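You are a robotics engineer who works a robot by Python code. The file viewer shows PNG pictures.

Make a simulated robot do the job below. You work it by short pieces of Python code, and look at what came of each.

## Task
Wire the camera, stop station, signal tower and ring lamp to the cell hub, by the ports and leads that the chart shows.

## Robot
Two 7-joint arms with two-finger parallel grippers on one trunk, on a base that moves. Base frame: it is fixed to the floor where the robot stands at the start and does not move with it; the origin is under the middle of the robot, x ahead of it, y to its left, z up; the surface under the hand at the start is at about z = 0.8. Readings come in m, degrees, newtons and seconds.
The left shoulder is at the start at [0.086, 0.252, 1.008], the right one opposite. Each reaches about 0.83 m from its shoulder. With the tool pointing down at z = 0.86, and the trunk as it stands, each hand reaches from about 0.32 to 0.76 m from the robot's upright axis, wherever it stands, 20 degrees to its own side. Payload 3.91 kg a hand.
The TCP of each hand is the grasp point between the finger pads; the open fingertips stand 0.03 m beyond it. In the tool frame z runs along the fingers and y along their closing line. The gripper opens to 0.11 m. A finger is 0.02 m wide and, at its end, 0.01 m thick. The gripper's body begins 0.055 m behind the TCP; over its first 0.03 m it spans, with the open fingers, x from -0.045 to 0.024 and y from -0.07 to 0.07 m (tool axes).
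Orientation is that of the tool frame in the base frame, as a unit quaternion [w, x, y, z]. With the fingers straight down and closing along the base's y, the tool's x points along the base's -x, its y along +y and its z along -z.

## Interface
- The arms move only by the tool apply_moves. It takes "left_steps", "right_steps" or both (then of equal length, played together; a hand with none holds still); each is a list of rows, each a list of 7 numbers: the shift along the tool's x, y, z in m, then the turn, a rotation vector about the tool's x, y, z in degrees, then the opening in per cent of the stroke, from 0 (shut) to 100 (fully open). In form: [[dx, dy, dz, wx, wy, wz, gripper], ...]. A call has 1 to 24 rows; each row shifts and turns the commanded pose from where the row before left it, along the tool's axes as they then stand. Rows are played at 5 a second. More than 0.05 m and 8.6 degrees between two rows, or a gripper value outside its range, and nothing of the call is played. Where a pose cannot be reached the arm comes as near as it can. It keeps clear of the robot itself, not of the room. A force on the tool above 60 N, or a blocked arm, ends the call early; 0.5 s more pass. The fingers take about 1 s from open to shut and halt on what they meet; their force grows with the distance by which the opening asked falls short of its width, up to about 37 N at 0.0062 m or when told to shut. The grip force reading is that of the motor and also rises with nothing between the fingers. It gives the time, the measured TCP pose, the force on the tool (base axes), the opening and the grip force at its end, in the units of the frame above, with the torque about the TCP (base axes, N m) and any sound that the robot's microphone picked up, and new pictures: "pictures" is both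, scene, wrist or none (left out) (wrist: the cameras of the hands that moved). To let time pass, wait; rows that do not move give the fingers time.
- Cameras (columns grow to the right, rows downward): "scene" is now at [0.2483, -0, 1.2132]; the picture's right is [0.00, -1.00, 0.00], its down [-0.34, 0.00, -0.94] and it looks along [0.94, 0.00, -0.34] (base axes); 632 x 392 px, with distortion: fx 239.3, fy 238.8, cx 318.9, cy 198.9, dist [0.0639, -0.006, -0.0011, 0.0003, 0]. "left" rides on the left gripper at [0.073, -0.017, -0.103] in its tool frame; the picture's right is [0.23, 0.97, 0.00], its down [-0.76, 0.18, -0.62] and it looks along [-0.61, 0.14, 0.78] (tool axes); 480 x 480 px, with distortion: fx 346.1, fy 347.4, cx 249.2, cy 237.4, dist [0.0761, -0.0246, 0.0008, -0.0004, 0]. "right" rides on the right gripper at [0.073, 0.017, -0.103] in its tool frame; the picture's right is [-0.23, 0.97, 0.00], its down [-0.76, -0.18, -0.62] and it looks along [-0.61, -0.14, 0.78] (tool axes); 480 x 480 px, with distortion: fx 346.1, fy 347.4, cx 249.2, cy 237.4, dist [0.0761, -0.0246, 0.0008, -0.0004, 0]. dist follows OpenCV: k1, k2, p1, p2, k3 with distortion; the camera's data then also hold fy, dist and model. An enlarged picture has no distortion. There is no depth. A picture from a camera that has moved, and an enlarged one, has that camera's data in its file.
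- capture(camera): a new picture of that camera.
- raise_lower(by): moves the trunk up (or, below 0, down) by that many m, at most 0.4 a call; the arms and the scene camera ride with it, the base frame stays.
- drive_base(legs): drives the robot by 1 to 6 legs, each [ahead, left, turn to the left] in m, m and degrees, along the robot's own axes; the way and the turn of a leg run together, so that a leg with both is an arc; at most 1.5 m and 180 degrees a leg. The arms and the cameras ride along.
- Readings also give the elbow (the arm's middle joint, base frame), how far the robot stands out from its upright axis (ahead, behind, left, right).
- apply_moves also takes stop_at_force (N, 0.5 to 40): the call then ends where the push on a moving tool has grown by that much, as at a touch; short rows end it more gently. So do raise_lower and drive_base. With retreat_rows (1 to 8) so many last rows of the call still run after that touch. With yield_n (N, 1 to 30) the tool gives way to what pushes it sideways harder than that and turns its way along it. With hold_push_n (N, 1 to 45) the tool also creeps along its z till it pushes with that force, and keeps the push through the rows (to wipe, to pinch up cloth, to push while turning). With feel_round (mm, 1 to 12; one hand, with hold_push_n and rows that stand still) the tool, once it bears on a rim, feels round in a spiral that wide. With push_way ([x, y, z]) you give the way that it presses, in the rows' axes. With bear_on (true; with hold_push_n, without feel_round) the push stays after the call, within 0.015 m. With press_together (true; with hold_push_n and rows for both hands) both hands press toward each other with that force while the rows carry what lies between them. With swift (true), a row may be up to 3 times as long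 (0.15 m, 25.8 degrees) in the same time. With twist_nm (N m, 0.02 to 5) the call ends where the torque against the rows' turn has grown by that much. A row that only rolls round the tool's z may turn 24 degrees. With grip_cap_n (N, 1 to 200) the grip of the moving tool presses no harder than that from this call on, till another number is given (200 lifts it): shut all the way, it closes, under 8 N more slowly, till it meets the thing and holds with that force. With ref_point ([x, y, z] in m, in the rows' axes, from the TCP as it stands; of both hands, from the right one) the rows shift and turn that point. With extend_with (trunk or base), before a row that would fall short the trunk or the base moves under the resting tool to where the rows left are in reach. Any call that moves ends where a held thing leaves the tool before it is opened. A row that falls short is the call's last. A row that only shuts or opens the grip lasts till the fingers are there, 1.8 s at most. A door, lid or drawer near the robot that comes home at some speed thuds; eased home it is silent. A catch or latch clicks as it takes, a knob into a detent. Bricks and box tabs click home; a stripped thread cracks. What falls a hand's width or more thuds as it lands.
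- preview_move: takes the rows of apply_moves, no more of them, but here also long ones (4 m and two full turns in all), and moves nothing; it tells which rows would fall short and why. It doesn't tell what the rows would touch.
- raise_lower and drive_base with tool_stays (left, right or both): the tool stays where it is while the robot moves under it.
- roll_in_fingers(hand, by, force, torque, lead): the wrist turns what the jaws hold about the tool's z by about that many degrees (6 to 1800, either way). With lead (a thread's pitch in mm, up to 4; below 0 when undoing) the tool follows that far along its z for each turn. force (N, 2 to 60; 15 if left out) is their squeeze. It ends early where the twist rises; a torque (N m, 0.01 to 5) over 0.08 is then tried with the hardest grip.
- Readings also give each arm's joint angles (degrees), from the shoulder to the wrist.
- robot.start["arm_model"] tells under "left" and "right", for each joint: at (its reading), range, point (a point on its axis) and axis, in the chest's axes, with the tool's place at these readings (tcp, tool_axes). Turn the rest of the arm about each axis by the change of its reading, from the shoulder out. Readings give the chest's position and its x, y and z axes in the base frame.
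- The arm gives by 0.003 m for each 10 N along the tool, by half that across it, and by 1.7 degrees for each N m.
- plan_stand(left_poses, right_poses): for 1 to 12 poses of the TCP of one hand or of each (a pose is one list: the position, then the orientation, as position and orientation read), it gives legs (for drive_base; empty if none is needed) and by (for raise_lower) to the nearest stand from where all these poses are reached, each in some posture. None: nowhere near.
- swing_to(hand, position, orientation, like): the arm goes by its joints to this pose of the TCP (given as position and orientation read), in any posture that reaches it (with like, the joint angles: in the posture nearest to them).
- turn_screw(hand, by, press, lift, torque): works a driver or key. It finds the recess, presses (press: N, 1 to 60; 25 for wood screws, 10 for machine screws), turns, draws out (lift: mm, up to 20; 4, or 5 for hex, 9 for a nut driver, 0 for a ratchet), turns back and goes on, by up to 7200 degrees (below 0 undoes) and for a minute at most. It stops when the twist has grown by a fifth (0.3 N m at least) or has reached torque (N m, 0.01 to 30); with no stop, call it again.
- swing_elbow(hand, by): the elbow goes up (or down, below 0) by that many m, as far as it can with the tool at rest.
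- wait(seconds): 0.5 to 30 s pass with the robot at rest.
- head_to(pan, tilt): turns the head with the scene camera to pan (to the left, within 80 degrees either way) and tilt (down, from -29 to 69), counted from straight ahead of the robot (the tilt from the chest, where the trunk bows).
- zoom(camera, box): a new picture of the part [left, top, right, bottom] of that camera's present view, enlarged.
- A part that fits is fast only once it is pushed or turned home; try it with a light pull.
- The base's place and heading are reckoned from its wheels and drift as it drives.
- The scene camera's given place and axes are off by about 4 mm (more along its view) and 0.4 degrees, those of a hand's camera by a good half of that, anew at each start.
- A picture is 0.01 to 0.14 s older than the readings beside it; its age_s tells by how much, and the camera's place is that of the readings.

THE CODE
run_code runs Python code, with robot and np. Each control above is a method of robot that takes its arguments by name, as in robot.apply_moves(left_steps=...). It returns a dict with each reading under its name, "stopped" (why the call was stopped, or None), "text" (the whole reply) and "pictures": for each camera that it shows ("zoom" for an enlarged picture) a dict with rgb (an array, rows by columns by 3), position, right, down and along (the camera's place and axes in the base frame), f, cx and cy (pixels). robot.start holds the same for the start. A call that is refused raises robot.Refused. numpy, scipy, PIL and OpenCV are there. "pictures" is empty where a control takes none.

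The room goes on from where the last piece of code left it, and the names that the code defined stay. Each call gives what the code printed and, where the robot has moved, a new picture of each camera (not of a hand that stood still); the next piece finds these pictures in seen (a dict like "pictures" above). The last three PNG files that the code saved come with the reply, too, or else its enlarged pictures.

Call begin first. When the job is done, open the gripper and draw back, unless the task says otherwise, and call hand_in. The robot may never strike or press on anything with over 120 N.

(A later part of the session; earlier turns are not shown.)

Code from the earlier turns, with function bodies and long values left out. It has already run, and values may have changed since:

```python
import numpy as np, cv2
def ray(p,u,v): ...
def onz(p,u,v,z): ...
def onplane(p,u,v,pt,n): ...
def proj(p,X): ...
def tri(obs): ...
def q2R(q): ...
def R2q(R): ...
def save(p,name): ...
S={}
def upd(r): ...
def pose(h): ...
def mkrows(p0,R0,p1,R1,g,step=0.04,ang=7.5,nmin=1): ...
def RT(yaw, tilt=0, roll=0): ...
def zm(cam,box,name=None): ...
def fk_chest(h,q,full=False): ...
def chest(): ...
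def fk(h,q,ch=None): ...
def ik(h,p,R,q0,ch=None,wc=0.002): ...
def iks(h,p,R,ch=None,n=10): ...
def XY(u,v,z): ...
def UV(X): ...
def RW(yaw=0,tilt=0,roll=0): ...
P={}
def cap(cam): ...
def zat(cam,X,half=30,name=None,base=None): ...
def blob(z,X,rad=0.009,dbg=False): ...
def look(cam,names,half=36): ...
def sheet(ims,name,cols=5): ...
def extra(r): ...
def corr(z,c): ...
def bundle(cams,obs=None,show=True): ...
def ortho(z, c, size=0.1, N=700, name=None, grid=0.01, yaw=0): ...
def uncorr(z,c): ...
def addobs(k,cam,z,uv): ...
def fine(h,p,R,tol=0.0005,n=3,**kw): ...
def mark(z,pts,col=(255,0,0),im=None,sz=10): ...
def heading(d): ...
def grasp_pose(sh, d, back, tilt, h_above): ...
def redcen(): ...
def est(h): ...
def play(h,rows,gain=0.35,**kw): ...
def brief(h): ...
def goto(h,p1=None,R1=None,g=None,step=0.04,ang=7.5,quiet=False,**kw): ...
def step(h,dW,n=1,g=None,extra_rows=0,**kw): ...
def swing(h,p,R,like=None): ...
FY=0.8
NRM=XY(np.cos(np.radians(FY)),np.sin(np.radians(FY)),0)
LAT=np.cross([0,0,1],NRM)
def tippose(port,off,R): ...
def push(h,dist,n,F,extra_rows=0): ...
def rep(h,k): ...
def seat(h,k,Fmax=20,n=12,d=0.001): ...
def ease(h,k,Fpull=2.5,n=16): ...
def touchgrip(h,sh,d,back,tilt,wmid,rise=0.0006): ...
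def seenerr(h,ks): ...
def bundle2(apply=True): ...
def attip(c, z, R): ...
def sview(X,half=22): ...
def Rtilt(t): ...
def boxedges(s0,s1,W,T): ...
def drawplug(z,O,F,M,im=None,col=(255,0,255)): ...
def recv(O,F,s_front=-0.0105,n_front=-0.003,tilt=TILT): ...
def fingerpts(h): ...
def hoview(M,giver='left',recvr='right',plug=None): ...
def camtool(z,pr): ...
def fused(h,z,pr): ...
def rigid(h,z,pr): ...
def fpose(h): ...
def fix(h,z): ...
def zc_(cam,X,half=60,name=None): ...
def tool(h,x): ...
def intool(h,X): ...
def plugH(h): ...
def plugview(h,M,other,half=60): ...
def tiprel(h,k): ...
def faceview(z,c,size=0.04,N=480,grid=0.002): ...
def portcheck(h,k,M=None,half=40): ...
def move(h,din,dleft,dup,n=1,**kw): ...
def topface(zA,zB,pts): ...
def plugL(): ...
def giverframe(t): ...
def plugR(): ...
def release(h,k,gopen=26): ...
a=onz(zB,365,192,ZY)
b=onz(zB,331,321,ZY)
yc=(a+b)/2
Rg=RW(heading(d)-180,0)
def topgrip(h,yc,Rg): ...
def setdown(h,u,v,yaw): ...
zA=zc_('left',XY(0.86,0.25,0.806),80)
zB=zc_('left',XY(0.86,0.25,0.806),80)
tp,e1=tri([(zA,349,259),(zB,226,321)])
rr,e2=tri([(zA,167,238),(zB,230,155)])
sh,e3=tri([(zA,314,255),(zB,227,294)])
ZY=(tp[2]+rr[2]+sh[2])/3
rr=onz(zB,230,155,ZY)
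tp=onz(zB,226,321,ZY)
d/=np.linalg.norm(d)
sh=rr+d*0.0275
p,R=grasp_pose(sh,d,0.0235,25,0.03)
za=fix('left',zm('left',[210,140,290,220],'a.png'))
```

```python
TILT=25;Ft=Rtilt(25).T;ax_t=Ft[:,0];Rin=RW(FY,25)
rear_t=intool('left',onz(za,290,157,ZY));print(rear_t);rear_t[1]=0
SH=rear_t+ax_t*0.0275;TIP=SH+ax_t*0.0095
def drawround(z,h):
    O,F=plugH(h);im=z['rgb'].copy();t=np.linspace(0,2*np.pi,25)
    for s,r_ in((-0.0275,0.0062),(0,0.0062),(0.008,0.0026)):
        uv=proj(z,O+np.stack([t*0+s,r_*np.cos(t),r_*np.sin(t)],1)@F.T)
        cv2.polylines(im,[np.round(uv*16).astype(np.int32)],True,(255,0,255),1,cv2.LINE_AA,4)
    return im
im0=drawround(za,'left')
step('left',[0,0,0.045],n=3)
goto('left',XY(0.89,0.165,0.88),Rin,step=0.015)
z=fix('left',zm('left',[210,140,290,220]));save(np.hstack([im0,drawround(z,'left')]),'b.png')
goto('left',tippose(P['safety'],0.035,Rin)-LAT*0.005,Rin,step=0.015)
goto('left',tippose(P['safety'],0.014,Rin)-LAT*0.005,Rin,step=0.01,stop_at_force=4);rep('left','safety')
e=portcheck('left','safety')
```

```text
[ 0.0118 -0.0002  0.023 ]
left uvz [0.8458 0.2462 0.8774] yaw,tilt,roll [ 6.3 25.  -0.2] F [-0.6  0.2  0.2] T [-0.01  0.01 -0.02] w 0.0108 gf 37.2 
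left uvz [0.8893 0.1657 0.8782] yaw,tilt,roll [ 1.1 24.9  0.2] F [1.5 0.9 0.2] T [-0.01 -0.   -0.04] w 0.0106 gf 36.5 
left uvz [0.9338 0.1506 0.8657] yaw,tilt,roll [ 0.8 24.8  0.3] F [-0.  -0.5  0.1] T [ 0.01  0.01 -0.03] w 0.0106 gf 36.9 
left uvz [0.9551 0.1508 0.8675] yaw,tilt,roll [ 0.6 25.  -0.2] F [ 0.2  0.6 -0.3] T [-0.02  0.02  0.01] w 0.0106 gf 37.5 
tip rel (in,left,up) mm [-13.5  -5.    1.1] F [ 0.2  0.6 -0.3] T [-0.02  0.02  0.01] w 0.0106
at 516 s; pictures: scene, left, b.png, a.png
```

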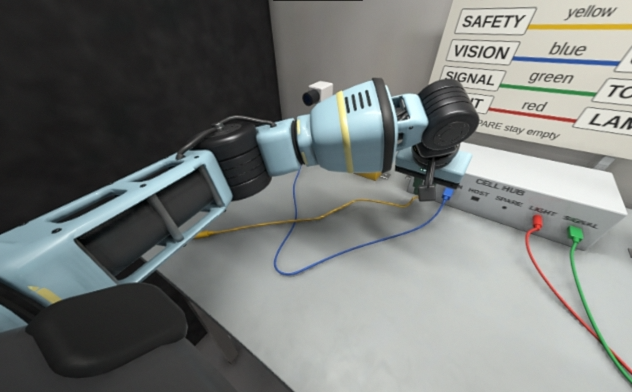

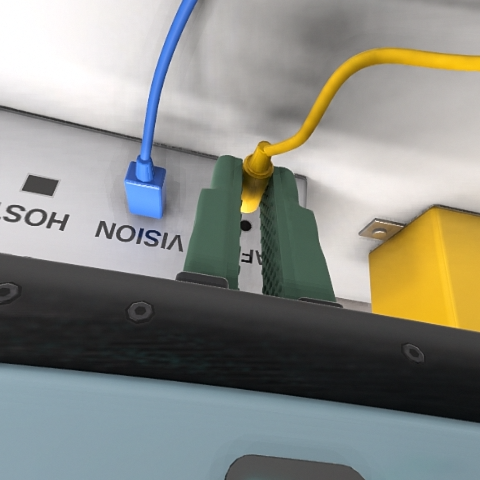

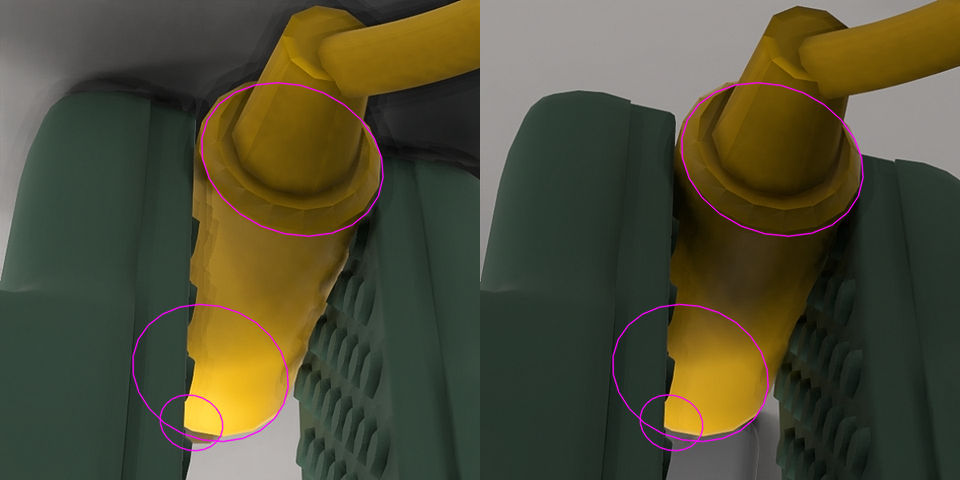

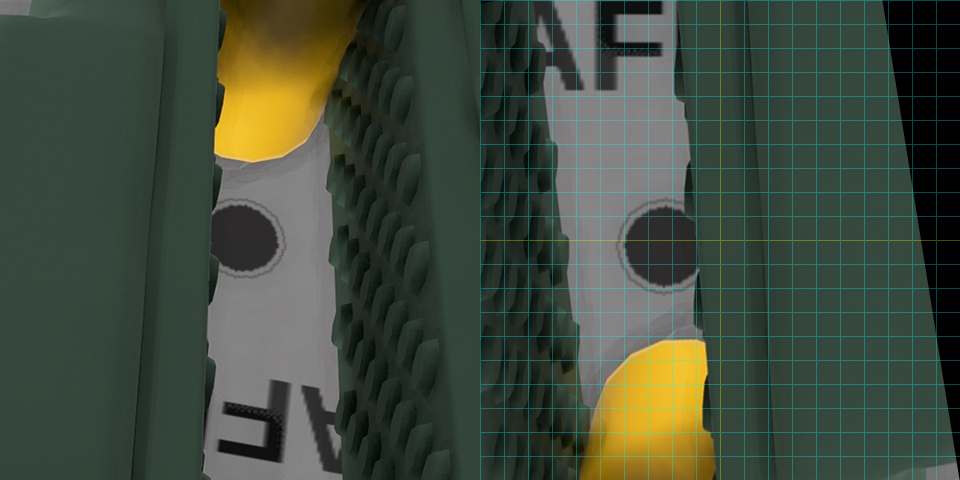

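```python
move('left',8,4.7,-0.2,n=3,extra_rows=1,stop_at_force=4);rep('left','safety')
e=portcheck('left','safety');import shutil;shutil.copy('a.png','b.png')
r=push('left',0.016,23,6);rep('left','safety')
e=portcheck('left','safety')
```

```text
left uvz [0.9622 0.1557 0.8664] yaw,tilt,roll [ 0.6 25.  -0.2] F [-0.2 -0.4  0.3] T [0.02 0.02 0.  ] w 0.0106 gf 37.0 
tip rel (in,left,up) mm [-6.3  0.2 -0.3] F [-0.2 -0.4  0.3] T [0.02 0.02 0.  ] w 0.0106
  !! stopped in row 22 (left hand): the force on the tool changed by as much as was asked; the commanded pose now lies on the row's line, as far along as the tool got
tip rel (in,left,up) mm [ 5.2 -0.2  0.4] F [-1.  -0.9  0.1] T [-0.01  0.01 -0.01] w 0.0106
at 522 s; pictures: scene, left, b.png, a.png
```

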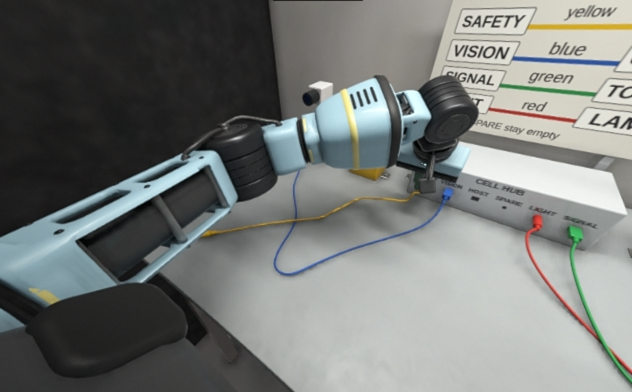

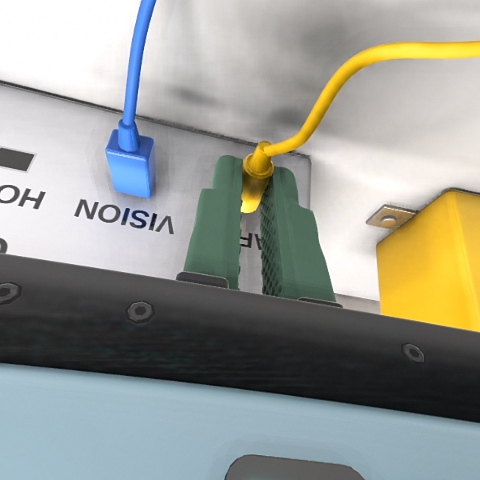

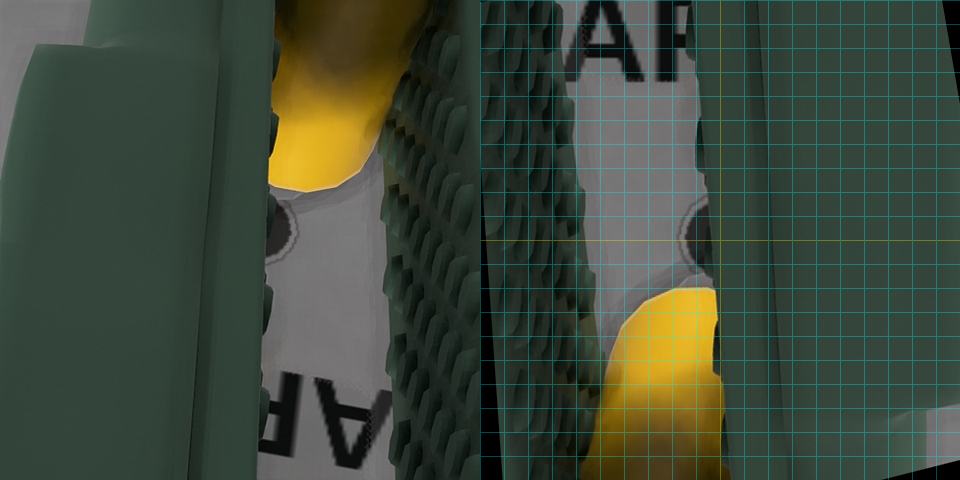

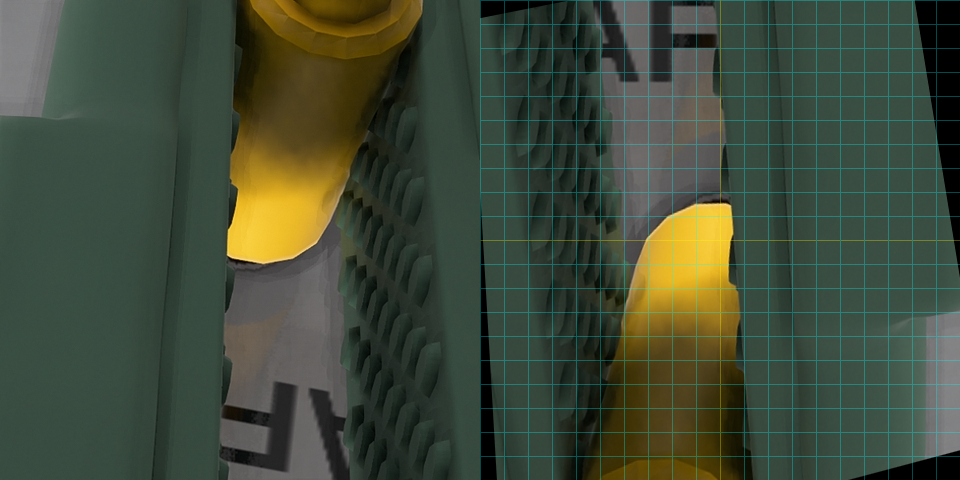

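```python
seat('left','safety',18,n=16)
e=portcheck('left','safety')
```

```text
tip rel (in,left,up) mm [ 5.5 -0.2  1. ] F [-2.1 -1.1 -0.4] T [-0.03  0.05  0.  ] w 0.0106
tip rel (in,left,up) mm [ 5.3 -0.4  0.2] F [-6.3 -0.2 -0.4] T [0.   0.16 0.01] w 0.0106
tip rel (in,left,up) mm [ 6.3 -0.   0.9] F [-7.7  1.4 -0.4] T [0.02 0.18 0.02] w 0.0106
tip rel (in,left,up) mm [ 5.8 -0.2  0.8] F [-8.6  1.2 -0.2] T [0.05 0.23 0.06] w 0.0106
tip rel (in,left,up) mm [ 4.8 -0.4 -0.2] F [-9.5  0.7 -0.5] T [0.02 0.26 0.01] w 0.0106
tip rel (in,left,up) mm [ 7.4 -0.   0. ] F [-11.9   2.8  -0.8] T [0.01 0.32 0.07] w 0.0106
  !! heard: snap
tip rel (in,left,up) mm [ 8.9 -0.5  0.2] F [-8.7  0.4 -0.9] T [0.02 0.25 0.03] w 0.0106
tip rel (in,left,up) mm [ 9.2 -0.5  0.2] F [-8.9  1.   0.2] T [0.02 0.24 0.  ] w 0.0106
tip rel (in,left,up) mm [11.   0.2 -0.1] F [-8.4 -0.7  0.2] T [0.01 0.24 0.05] w 0.0106
tip rel (in,left,up) mm [11.2 -0.2 -0.2] F [-11.7   0.6  -0.1] T [-0.01  0.28  0.01] w 0.0106
tip rel (in,left,up) mm [11.4 -0.  -0.2] F [-13.8   1.2  -0.8] T [-0.01  0.28  0.04] w 0.0106
tip rel (in,left,up) mm [11.2 -0.7  0.1] F [-16.8   2.6  -1.5] T [0.08 0.37 0.03] w 0.0106
tip rel (in,left,up) mm [11.4 -0.6 -0.5] F [-19.7   2.2  -1.6] T [-0.01  0.38  0.06] w 0.0106
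at 531 s; pictures: scene, left, a.png
```

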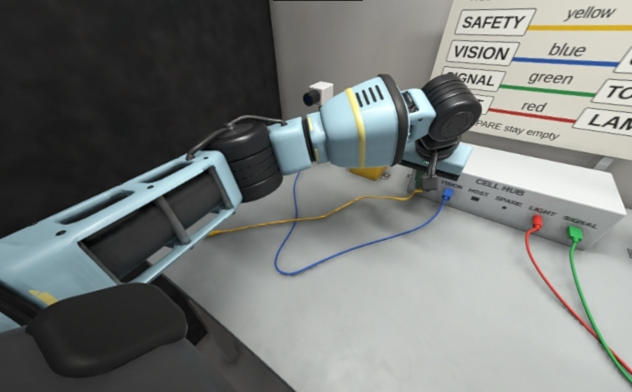

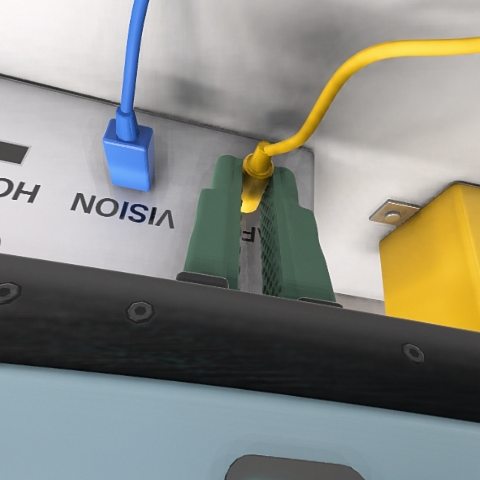

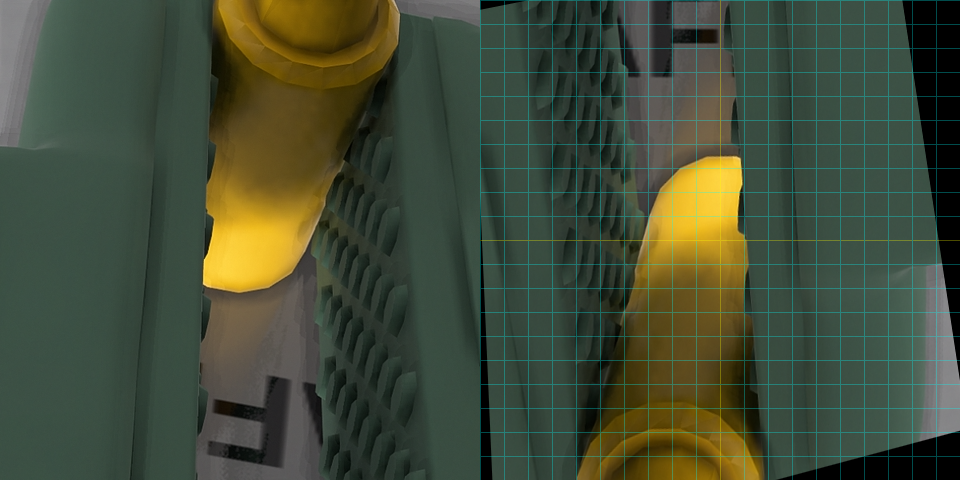

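```python
ease('left','safety',2.0)
def release(h,k,gopen=26,back=0.012):
    for i in range(3):
        F=UV(S[h+'_force'])
        if np.abs(F).max()<1.3: break
        step(h,np.clip(F*np.array([0.00033,0.00025,0.00025]),-0.002,0.002),extra_rows=2)
    step(h,[0,0,0],g=gopen,extra_rows=2)
    step(h,[-back,0,0.028],n=4)
release('left','safety',24)
step('left',[-0.04,0,0.02],n=2,g=60)
z=zat('left',P['safety']-NRM*0.015,70,'a.png')
goto('left',XY(0.84,0.22,1.0),RW(0,20))
sc=cap('scene')
zy=zat('scene',XY(0.64,0.50,0.806),45,'b.png')
```

```text
tip rel (in,left,up) mm [11.3 -0.2  0.2] F [-16.1   1.1  -0.5] T [0.05 0.32 0.05] w 0.0106
tip rel (in,left,up) mm [11.1  0.   0.4] F [-9.9  1.4 -1.5] T [-0.01  0.22  0.05] w 0.0106
tip rel (in,left,up) mm [10.9 -0.   0. ] F [-6.8 -0.2 -0.1] T [ 0.01  0.15 -0.04] w 0.0106
tip rel (in,left,up) mm [11.  -0.3  0.7] F [-3.2 -0.9  0.2] T [ 0.02  0.09 -0.04] w 0.0106
tip rel (in,left,up) mm [11.3  0.3 -0.1] F [ 1.2 -1.2 -0.1] T [ 0.02 -0.02 -0.04] w 0.0106
tip rel (in,left,up) mm [11.3  0.3 -0.1] F [ 2.4 -3.1 -0.5] T [-0.06 -0.03 -0.06] w 0.0106
left uvz [0.979  0.1558 0.8671] yaw,tilt,roll [ 0.6 25.1  0. ] F [ 1.  -0.1  0.4] T [-0.01 -0.01 -0.02] w 0.0106 gf 37.3 
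left uvz [0.979  0.1559 0.8671] yaw,tilt,roll [ 0.7 25.1 -0. ] F [-0.6  0.1 -0.7] T [-0.02  0.    0.02] w 0.0267 gf 0.1 
left uvz [0.967  0.1546 0.8952] yaw,tilt,roll [ 0.7 25.1 -0. ] F [0.1 0.6 0.1] T [-0.03 -0.03  0.01] w 0.0267 gf 0.1 
left uvz [0.927  0.1543 0.9148] yaw,tilt,roll [ 0.7 25.1 -0. ] F [ 0.6  0.  -1.4] T [-0.01 -0.04 -0.04] w 0.0656 gf 0.1 
left uvz [0.8397 0.2184 0.9982] yaw,tilt,roll [ 0.2 20.2  0.2] F [ 0.1 -0.2  0.5] T [0.01 0.01 0.02] w 0.0656 gf 0.1
at 540 s; pictures: scene, left, a.png, b.png
```

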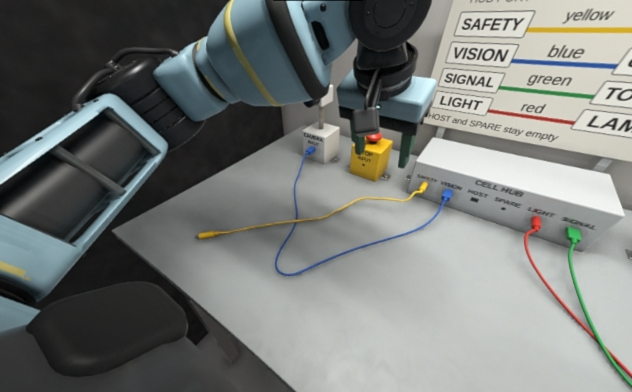

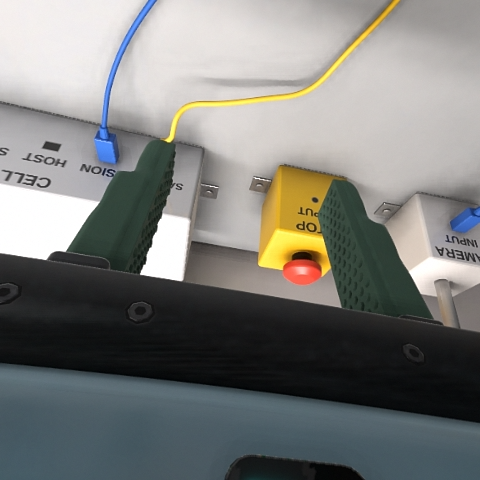

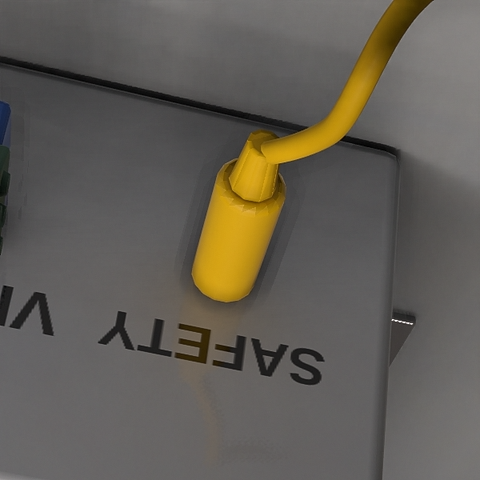

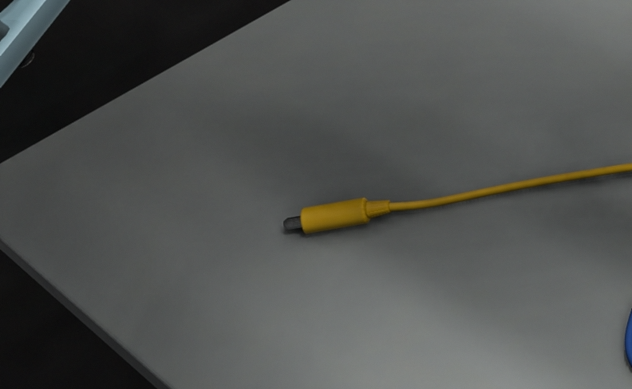

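```python
a=onz(zy,303,221,0.809);b=onz(zy,366,210,0.809);d=(a-b)/np.linalg.norm(a-b);yc=(a+b)/2;print(UV(yc),heading(d))
Rg=RW(heading(d)-180,0)
goto('left',XY(0.72,0.42,0.95),RW(-20,8),g=26)
goto('left',attip(yc,0.845,Rg),Rg,g=26);print(UV(S['left_elbow']),S['left_joint angles'])
zB=zc_('left',yc,70,'a.png')
```

```text
[0.6367 0.4744 0.809 ] 138.70728391163377
left uvz [0.7188 0.4196 0.9496] yaw,tilt,roll [-20.1   8.   -0.1] F [-0.3 -0.1 -0.1] T [ 0.02  0.01 -0.01] w 0.0286 gf 0.0 
left uvz [0.637  0.4745 0.8777] yaw,tilt,roll [-41.5  -0.2  -0.1] F [-0.   0.3 -0.1] T [-0.    0.01  0.03] w 0.0286 gf 0.0 
[0.3766 0.6354 1.015 ] [116.2, 91.7, -69.1, 128.0, 97.6, -99.2, -4.1]
at 543 s; pictures: scene, left, a.png
```

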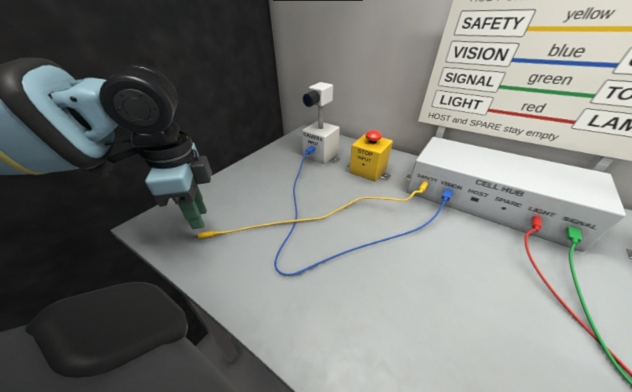

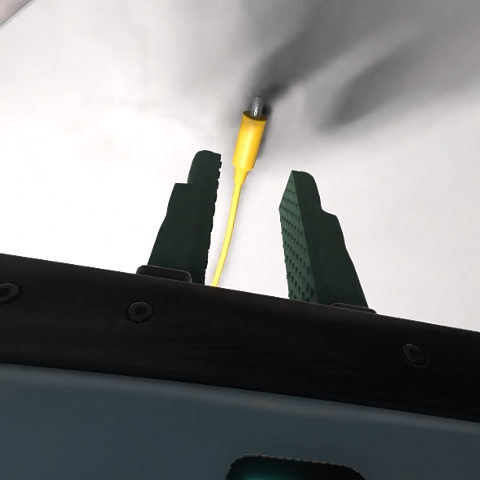

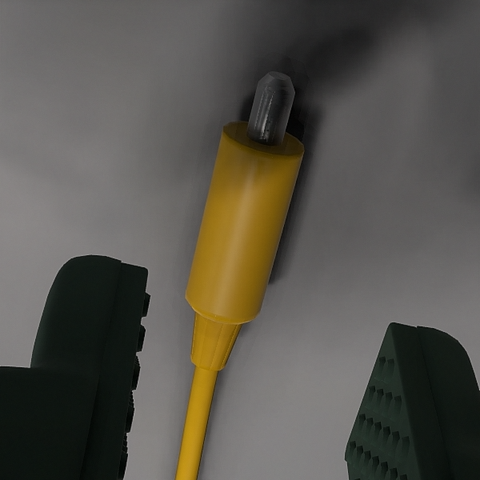

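```python
a=onz(zB,263,138,0.806);b=onz(zB,223,305,0.806);print(UV(a),UV(b),heading(a-b),np.linalg.norm(a-b))
d=(a-b)/np.linalg.norm(a-b);yc=(a+b)/2;Rg=RW(heading(d)-180,0)
topgrip('left',yc,Rg)
assert S['left_width']>0.008
step('left',[0.02,-0.005,0.045],n=4)
goto('left',XY(0.74,0.47,0.895),RW(-85,0),step=0.015,ang=5)
goto('left',XY(0.82,0.42,0.89),RW(-135,0),step=0.015,ang=5)
goto('left',XY(0.865,0.375,0.885),RW(-170,0),step=0.015,ang=5)
print(S['left_joint angles'])
```

```text
[0.6255 0.4829 0.806 ] [0.6462 0.4649 0.806 ] 138.9603819938556 0.027467435415843233
left uvz [0.6351 0.4729 0.8567] yaw,tilt,roll [-40.9  -0.2  -0.1] F [-0.5 -0.5  0.1] T [0.   0.   0.02] w 0.0286 gf 0.1 
left uvz [0.636  0.4742 0.8388] yaw,tilt,roll [-40.9  -0.1  -0.1] F [ 0.4 -0.8 -1.3] T [-0.02 -0.02 -0.02] w 0.0286 gf 0.1 
  !! stopped in row 12 (left hand): the force on the tool changed by as much as was asked; the commanded pose now lies on the row's line, as far along as the tool got
left uvz [0.6366 0.4739 0.8297] yaw,tilt,roll [-40.9  -0.1   0.1] F [-0.8  0.5  0.5] T [ 0.01 -0.02 -0.01] w 0.0286 gf 0.0 stopped in row 12 (left hand): the force on the tool changed by as much as was asked; the commanded pose now lies on the row's line, as far along as the tool got
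[0.6366 0.474  0.7995]
left uvz [0.6378 0.4745 0.8317] yaw,tilt,roll [-40.9  -0.1  -0.1] F [ 0.5 -0.4  0.5] T [0.01 0.01 0.02] w 0.0286 gf 0.1 
left uvz [0.6378 0.4745 0.8317] yaw,tilt,roll [-40.9  -0.1  -0.1] F [ 0.  -0.1 -0.4] T [ 0.02  0.01 -0.01] w 0.0157 gf 0.0 
left uvz [0.6378 0.4745 0.8317] yaw,tilt,roll [-40.9  -0.1  -0.1] F [ 0.2  0.6 -0.6] T [ 0.01 -0.03 -0.01] w 0.011 gf 36.9 
left uvz [0.6557 0.4692 0.8769] yaw,tilt,roll [-40.9  -0.1  -0.1] F [ 0.4  0.5 -0.3] T [-0.   -0.02 -0.02] w 0.011 gf 36.6 
left uvz [0.7396 0.4703 0.8968] yaw,tilt,roll [-85.   -0.1  -0.1] F [-0.4 -0.  -0.2] T [-0.02 -0.03  0.02] w 0.011 gf 36.9 
left uvz [0.8213 0.4202 0.8908] yaw,tilt,roll [-135.1   -0.2   -0.1] F [-0.2  0.6  1.1] T [0.01 0.03 0.01] w 0.011 gf 37.1 
left uvz [0.8636 0.3738 0.8847] yaw,tilt,roll [-170.    -0.1    0.1] F [-0.6 -0.2  1.1] T [ 0.01  0.   -0.03] w 0.011 gf 36.4 
[121.2, 47.4, -70.6, 84.4, 85.3, -105.4, -133.8]
at 558 s; pictures: scene, left
```

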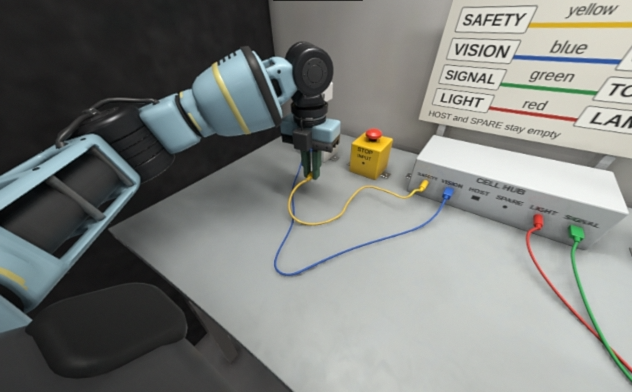

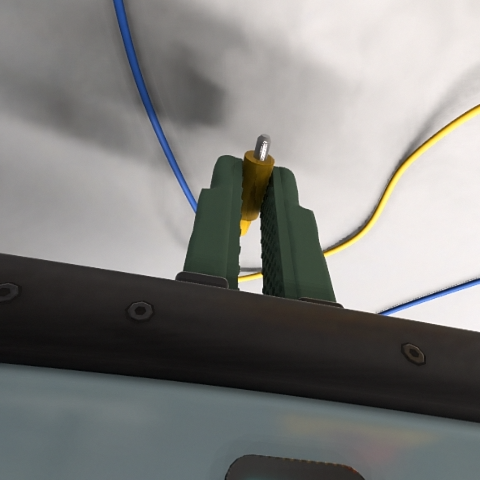

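```python
setdown('left',0.868,0.365,-170)
goto('left',XY(0.865,0.365,0.89),RW(-90,0),g=70)
zA=zc_('left',XY(0.868,0.37,0.806),90)
goto('left',XY(0.855,0.37,0.885),RW(10,15),g=50)
zB=zc_('left',XY(0.868,0.37,0.806),90)
save(np.hstack([zA['rgb'],zB['rgb']]),'a.png')
```

```text
left uvz [0.8665 0.3653 0.8612] yaw,tilt,roll [-169.9   -0.1    0.2] F [ 0.1  0.3 -0.1] T [ 0.02 -0.   -0.01] w 0.011 gf 36.9 
left uvz [0.8681 0.3658 0.8355] yaw,tilt,roll [-169.9   -0.1    0.2] F [-0.4 -0.6  0. ] T [0.   0.02 0.01] w 0.011 gf 36.7 
  !! stopped in row 10 (left hand): the force on the tool changed by as much as was asked; the commanded pose now lies on the row's line, as far along as the tool got
left uvz [0.8681 0.367  0.8311] yaw,tilt,roll [-169.9   -0.1    0.2] F [-0.9  0.5  0.5] T [-0.01  0.04  0.02] w 0.011 gf 36.0 stopped in row 10 (left hand): the force on the tool changed by as much as was asked; the commanded pose now lies on the row's line, as far along as the tool got
[0.8674 0.3652 0.801 ]
left uvz [0.8681 0.3669 0.8311] yaw,tilt,roll [-169.9   -0.1    0.2] F [-0.2  0.9 -1. ] T [-0.04 -0.06  0.02] w 0.0158 gf 0.1 
left uvz [0.8681 0.367  0.8311] yaw,tilt,roll [-169.9   -0.1    0.2] F [-0.4  0.5 -0.2] T [-0.    0.01  0.01] w 0.0327 gf 0.1 
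left uvz [0.8686 0.3662 0.8806] yaw,tilt,roll [-169.9   -0.1    0.2] F [ 0.6  0.4 -0.3] T [ 0.02  0.03 -0.03] w 0.0327 gf 0.0 
left uvz [0.8645 0.363  0.8905] yaw,tilt,roll [-89.8  -0.2  -0. ] F [0.5 0.5 0.4] T [0.05 0.01 0.02] w 0.0773 gf 0.0 
left uvz [0.855  0.3686 0.884 ] yaw,tilt,roll [10.  14.7  0.2] F [-0.1 -0.  -0.2] T [ 0.   -0.01  0.01] w 0.0553 gf 0.1
at 572 s; pictures: scene, left, a.png
```

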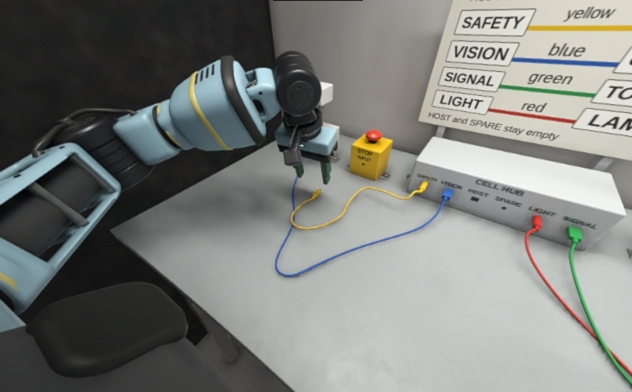

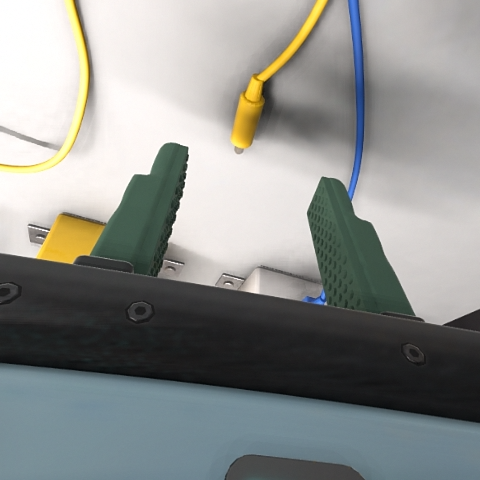

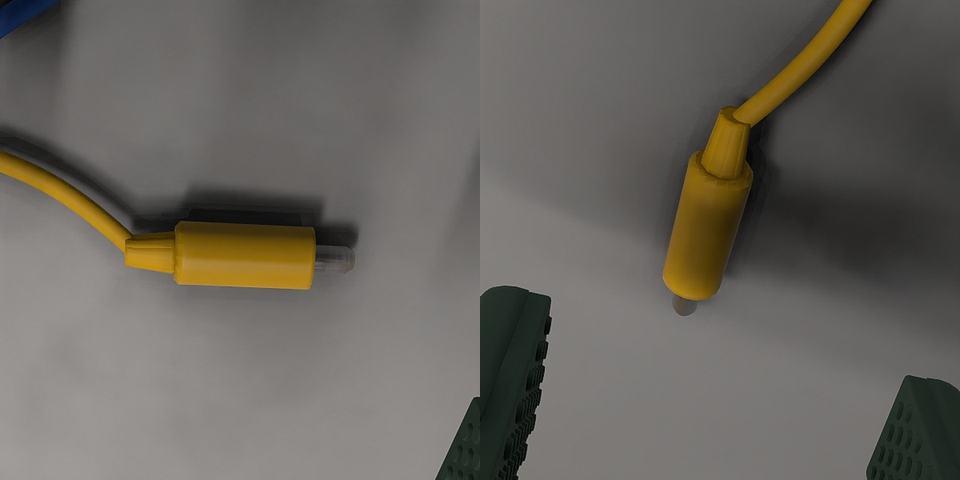

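```python
tp,e1=tri([(zA,342,259),(zB,205,304)]);rr,e2=tri([(zA,178,253),(zB,242,169)]);sh,e3=tri([(zA,312,258),(zB,211,281)])
print(UV(tp),e1,UV(sh),e3,UV(rr),e2,heading(tp-rr),np.linalg.norm(sh-rr))
ZY=0.8061
rr=onz(zB,242,169,ZY);tp=onz(zB,205,304,ZY);d=tp-rr;print(np.linalg.norm(d));d/=np.linalg.norm(d);print(heading(d),ZY)
sh=rr+d*0.0275
p,R=grasp_pose(sh,d,0.0235,25,0.03);goto('left',p,R,g=26)
ok=touchgrip('left',sh,d,0.0235,25,14)
za=fix('left',zm('left',[210,140,290,220],'a.png'))
```

```text
[0.8888 0.3699 0.8043] [0.0004, 0.0004] [0.8826 0.3688 0.8045] [0.0004, 0.0004] [0.8552 0.3641 0.8064] [0.0005, 0.0005] 9.840374022071053 0.02786921058298143
0.03257166360052215
9.32269941796505 0.8061
left uvz [0.8565 0.3633 0.8593] yaw,tilt,roll [ 9.1 25.2  0. ] F [ 0.  -0.3  0.6] T [ 0.02 -0.03 -0.01] w 0.0284 gf 0.1 
left uvz [0.8547 0.3638 0.8378] yaw,tilt,roll [ 9.2 25.1  0.1] F [ 0.7 -0.5  1.2] T [0.   0.   0.02] w 0.0284 gf 0.2 
  !! stopped in row 9 (left hand): the force on the tool changed by as much as was asked; the commanded pose now lies on the row's line, as far along as the tool got
left uvz [0.854  0.3643 0.8312] yaw,tilt,roll [ 9.2 25.1  0.1] F [ 0.2  0.4 -0.1] T [-0.02  0.05 -0.01] w 0.0284 gf 0.1 stopped in row 9 (left hand): the force on the tool changed by as much as was asked; the commanded pose now lies on the row's line, as far along as the tool got
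corner [0.8576 0.3652 0.7998]
left uvz [0.854  0.3643 0.8312] yaw,tilt,roll [ 9.2 24.9  0.1] F [ 0.1 -0.3  0.4] T [-0.02 -0.02  0.01] w 0.0281 gf 0.0 
left uvz [0.8541 0.3642 0.8312] yaw,tilt,roll [ 9.1 25.   0.1] F [-0.5  0.6  0.5] T [-0.   -0.02  0.  ] w 0.0155 gf 0.1 
left uvz [0.854  0.3643 0.8312] yaw,tilt,roll [ 9.1 25.1  0. ] F [ 0.5 -0.4  0.2] T [0.04 0.01 0.02] w 0.011 gf 37.0
at 578 s; pictures: scene, left, a.png
```

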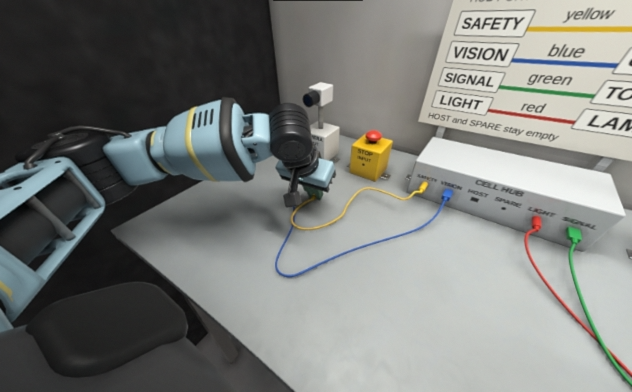

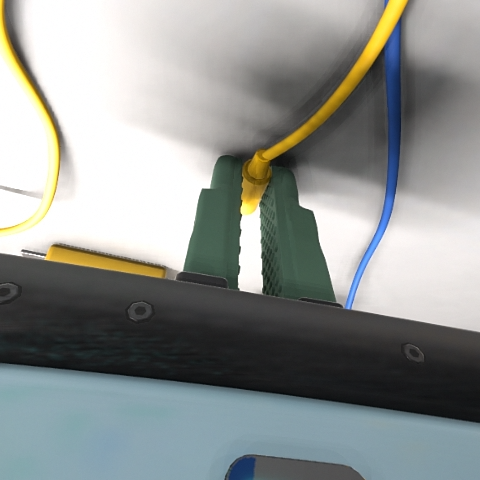

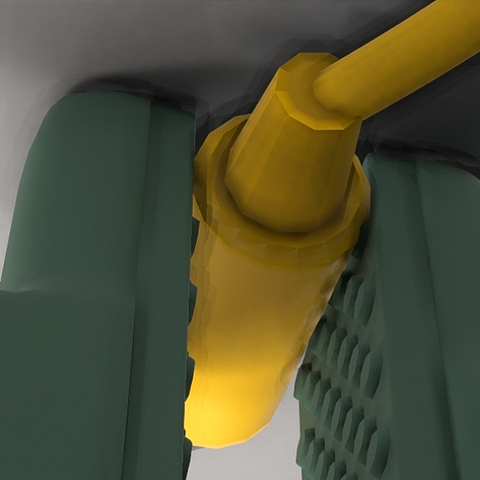

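```python
rear_t=intool('left',onz(za,281,190,0.8066));print(rear_t);rear_t[1]=0
SH=rear_t+ax_t*0.0275;TIP=SH+ax_t*0.0095
im0=drawround(za,'left')
step('left',[0,0,0.045],n=3)
goto('left',XY(0.885,0.33,0.89),Rin,step=0.015)
goto('right',XY(0.80,-0.05,0.97),RW(60,30),g=100)
goto('right',XY(0.86,0.14,0.915),RW(88,45))
zs=zc_('right',tool('left',SH-ax_t*0.012),40)
z=fix('left',zm('left',[210,140,290,220]))
save(np.hstack([im0,drawround(z,'left')]),'a.png');save(cv2.resize(drawround(zs,'left'),(960,960),interpolation=cv2.INTER_CUBIC),'b.png')
```

```text
[ 0.0094 -0.0002  0.0227]
left uvz [0.8534 0.3622 0.8785] yaw,tilt,roll [ 9.1 25.1  0. ] F [ 0.7 -0.7  1.1] T [-0.02  0.    0.  ] w 0.011 gf 36.7 
left uvz [0.8866 0.3307 0.8913] yaw,tilt,roll [ 0.7 24.8  0.1] F [-0.7  0.6  0.7] T [ 0.02 -0.03 -0.03] w 0.011 gf 37.0 
right uvz [ 0.8013 -0.0501  0.9698] yaw,tilt,roll [60.  29.9 -0.1] F [ 0.9 -0.   0.4] T [-0.    0.03  0.01] w 0.1099 gf 0.1 
right uvz [0.8572 0.138  0.9146] yaw,tilt,roll [88.1 45.   0.2] F [-0.1  0.2 -0.1] T [ 0.   -0.01 -0.02] w 0.1099 gf 0.1
at 584 s; pictures: scene, right, left, a.png, b.png
```

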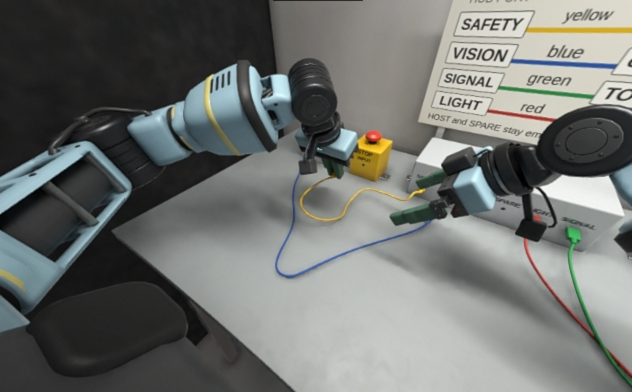

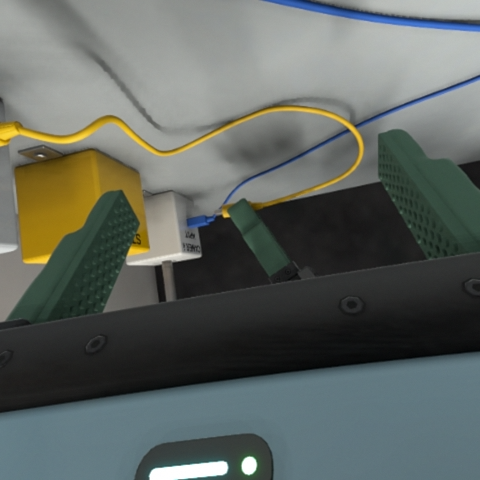

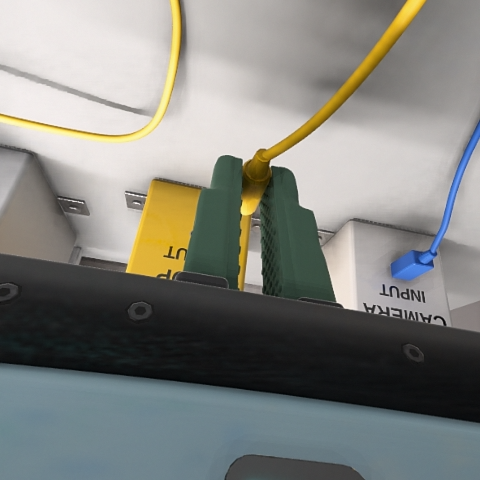

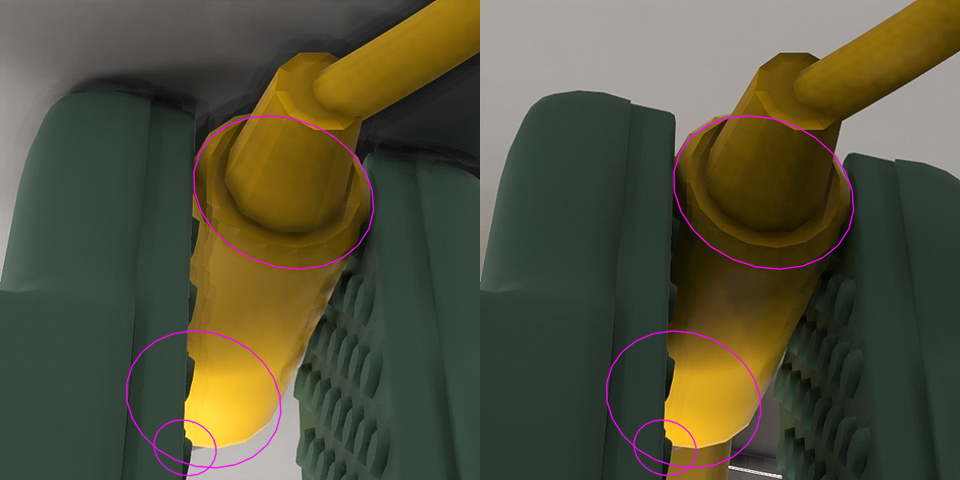

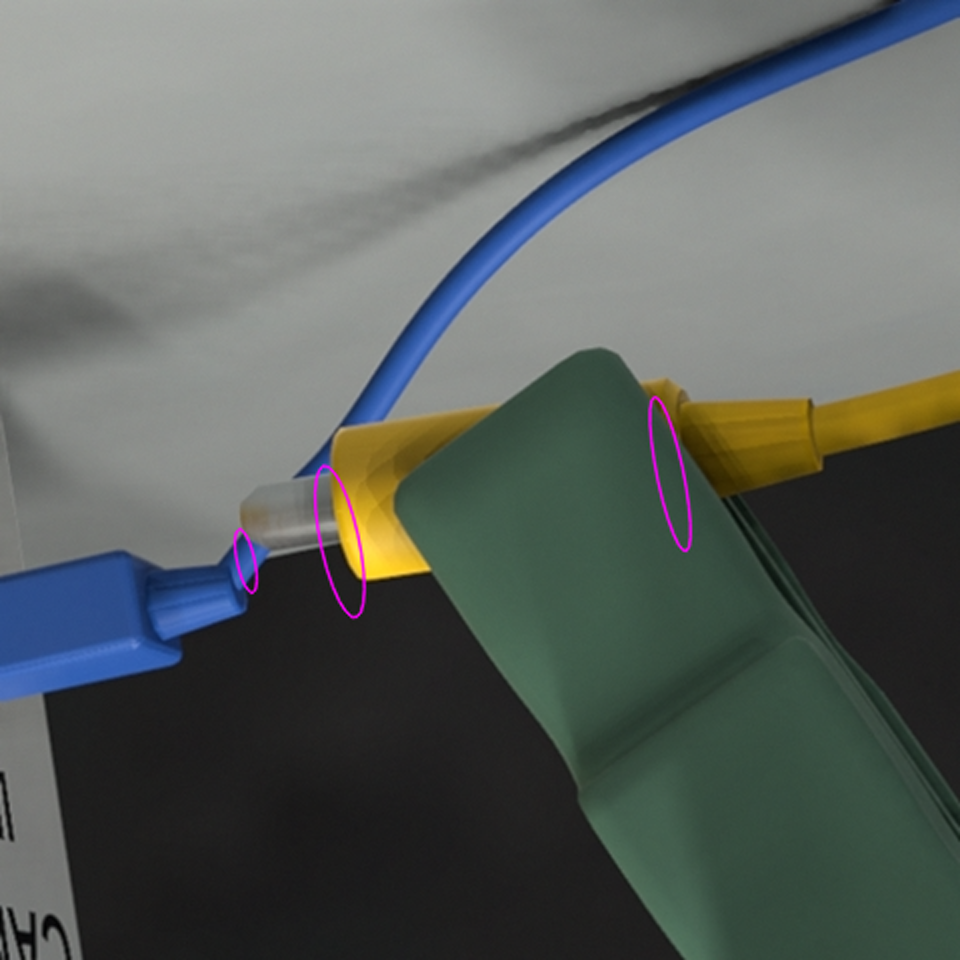

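```python
TILT=28;Ft=Rtilt(28).T;ax_t=Ft[:,0];Rin=RW(FY,28)
SH=rear_t+ax_t*0.0275;TIP=SH+ax_t*0.0095
z=fix('left',zm('left',[210,140,290,220]));save(drawround(z,'left'),'b.png')
goto('right',XY(0.80,-0.05,0.97),RW(60,30))
goto('right',XY(0.76,-0.25,0.98),RW(20,15))
pin=tippose(P['stop'],-0.011,Rin)
for x in ([-0.045,0,-0.055],[-0.047,0,-0.068],[-0.01,0,0.03]): print(x,UV(pin+Rin@np.array(x)))
goto('left',tippose(P['stop'],0.035,Rin)-LAT*0.005,Rin,step=0.015)
goto('left',tippose(P['stop'],0.014,Rin)-LAT*0.005,Rin,step=0.01,stop_at_force=4);rep('left','stop')
e=portcheck('left','stop')
```

```text
right uvz [ 0.8003 -0.051   0.9692] yaw,tilt,roll [59.5 30.3 -0.1] F [ 1.2 -0.3  1. ] T [-0.06  0.05  0.  ] w 0.1099 gf 0.0 
right uvz [ 0.7628 -0.2505  0.9786] yaw,tilt,roll [19.9 14.9  0.3] F [-0.3 -0.  -0.1] T [ 0.01 -0.04  0.04] w 0.1099 gf 0.1 
[-0.045, 0, -0.055] [0.9889 0.3107 0.9353]
[-0.047, 0, -0.068] [0.9845 0.3106 0.9477]
[-0.01, 0, 0.03] [0.9979 0.3108 0.8438]
left uvz [0.9302 0.3041 0.8645] yaw,tilt,roll [ 0.7 27.7 -0. ] F [0.  0.4 0.2] T [-0.01 -0.    0.  ] w 0.011 gf 36.8 
left uvz [0.9491 0.3057 0.8639] yaw,tilt,roll [ 0.7 27.7 -0. ] F [ 0.3 -0.6  0.9] T [-0.02  0.02 -0.01] w 0.011 gf 36.7 
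tip rel (in,left,up) mm [-14.8  -5.1  -1.3] F [ 0.3 -0.6  0.9] T [-0.02  0.02 -0.01] w 0.011
at 590 s; pictures: scene, right, left, b.png, a.png
```

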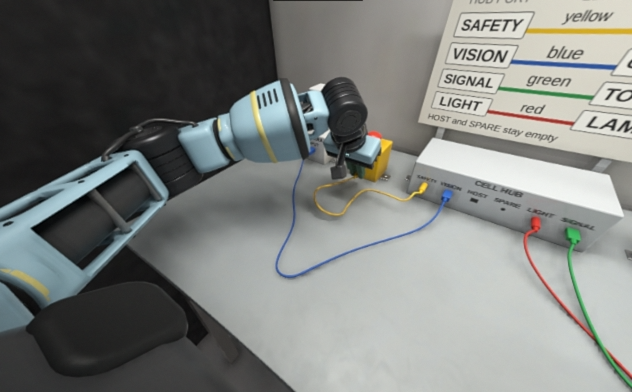

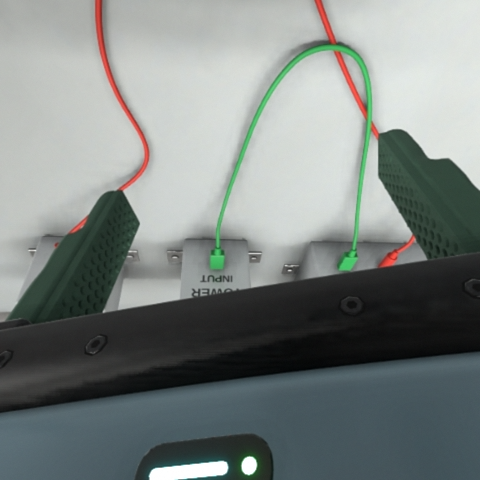

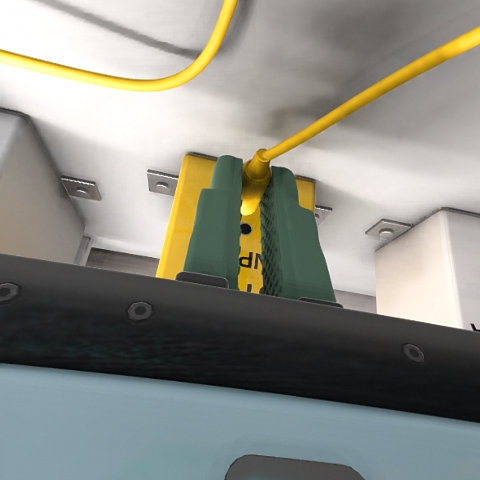

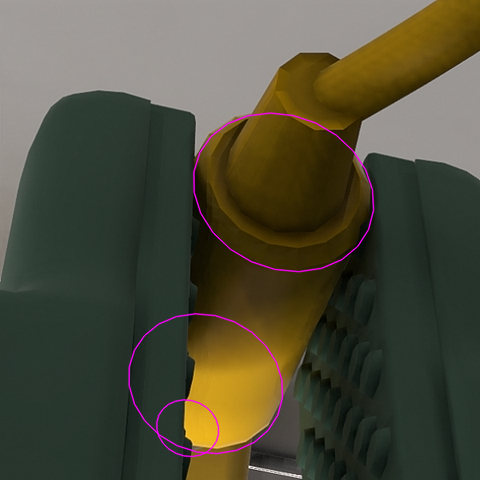

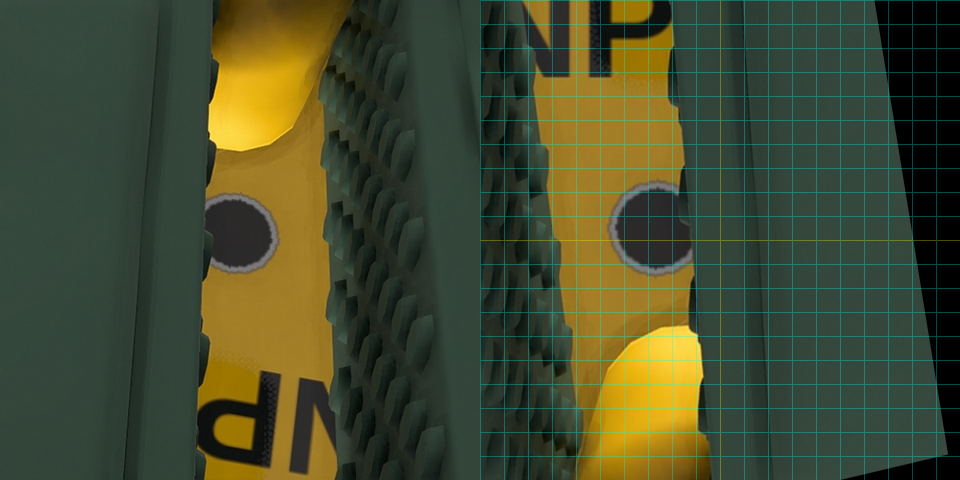

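```python
move('left',9,5.2,1.2,n=3,extra_rows=1,stop_at_force=4);rep('left','stop')
e=portcheck('left','stop');shutil.copy('a.png','b.png')
r=push('left',0.016,23,6);rep('left','stop')
e=portcheck('left','stop')
```

```text
left uvz [0.9582 0.3106 0.8668] yaw,tilt,roll [ 0.7 27.7 -0. ] F [ 0.5 -0.7  0.2] T [ 0.01 -0.01 -0.01] w 0.011 gf 37.0 
tip rel (in,left,up) mm [-5.8  0.6  1.2] F [ 0.5 -0.7  0.2] T [ 0.01 -0.01 -0.01] w 0.011
  !! stopped in row 17 (left hand): the force on the tool changed by as much as was asked; the commanded pose now lies on the row's line, as far along as the tool got
tip rel (in,left,up) mm [ 3.7  0.3 -0.1] F [-2.1  0.1 -0.8] T [0.05 0.07 0.02] w 0.011
at 595 s; pictures: scene, left, b.png, a.png
```

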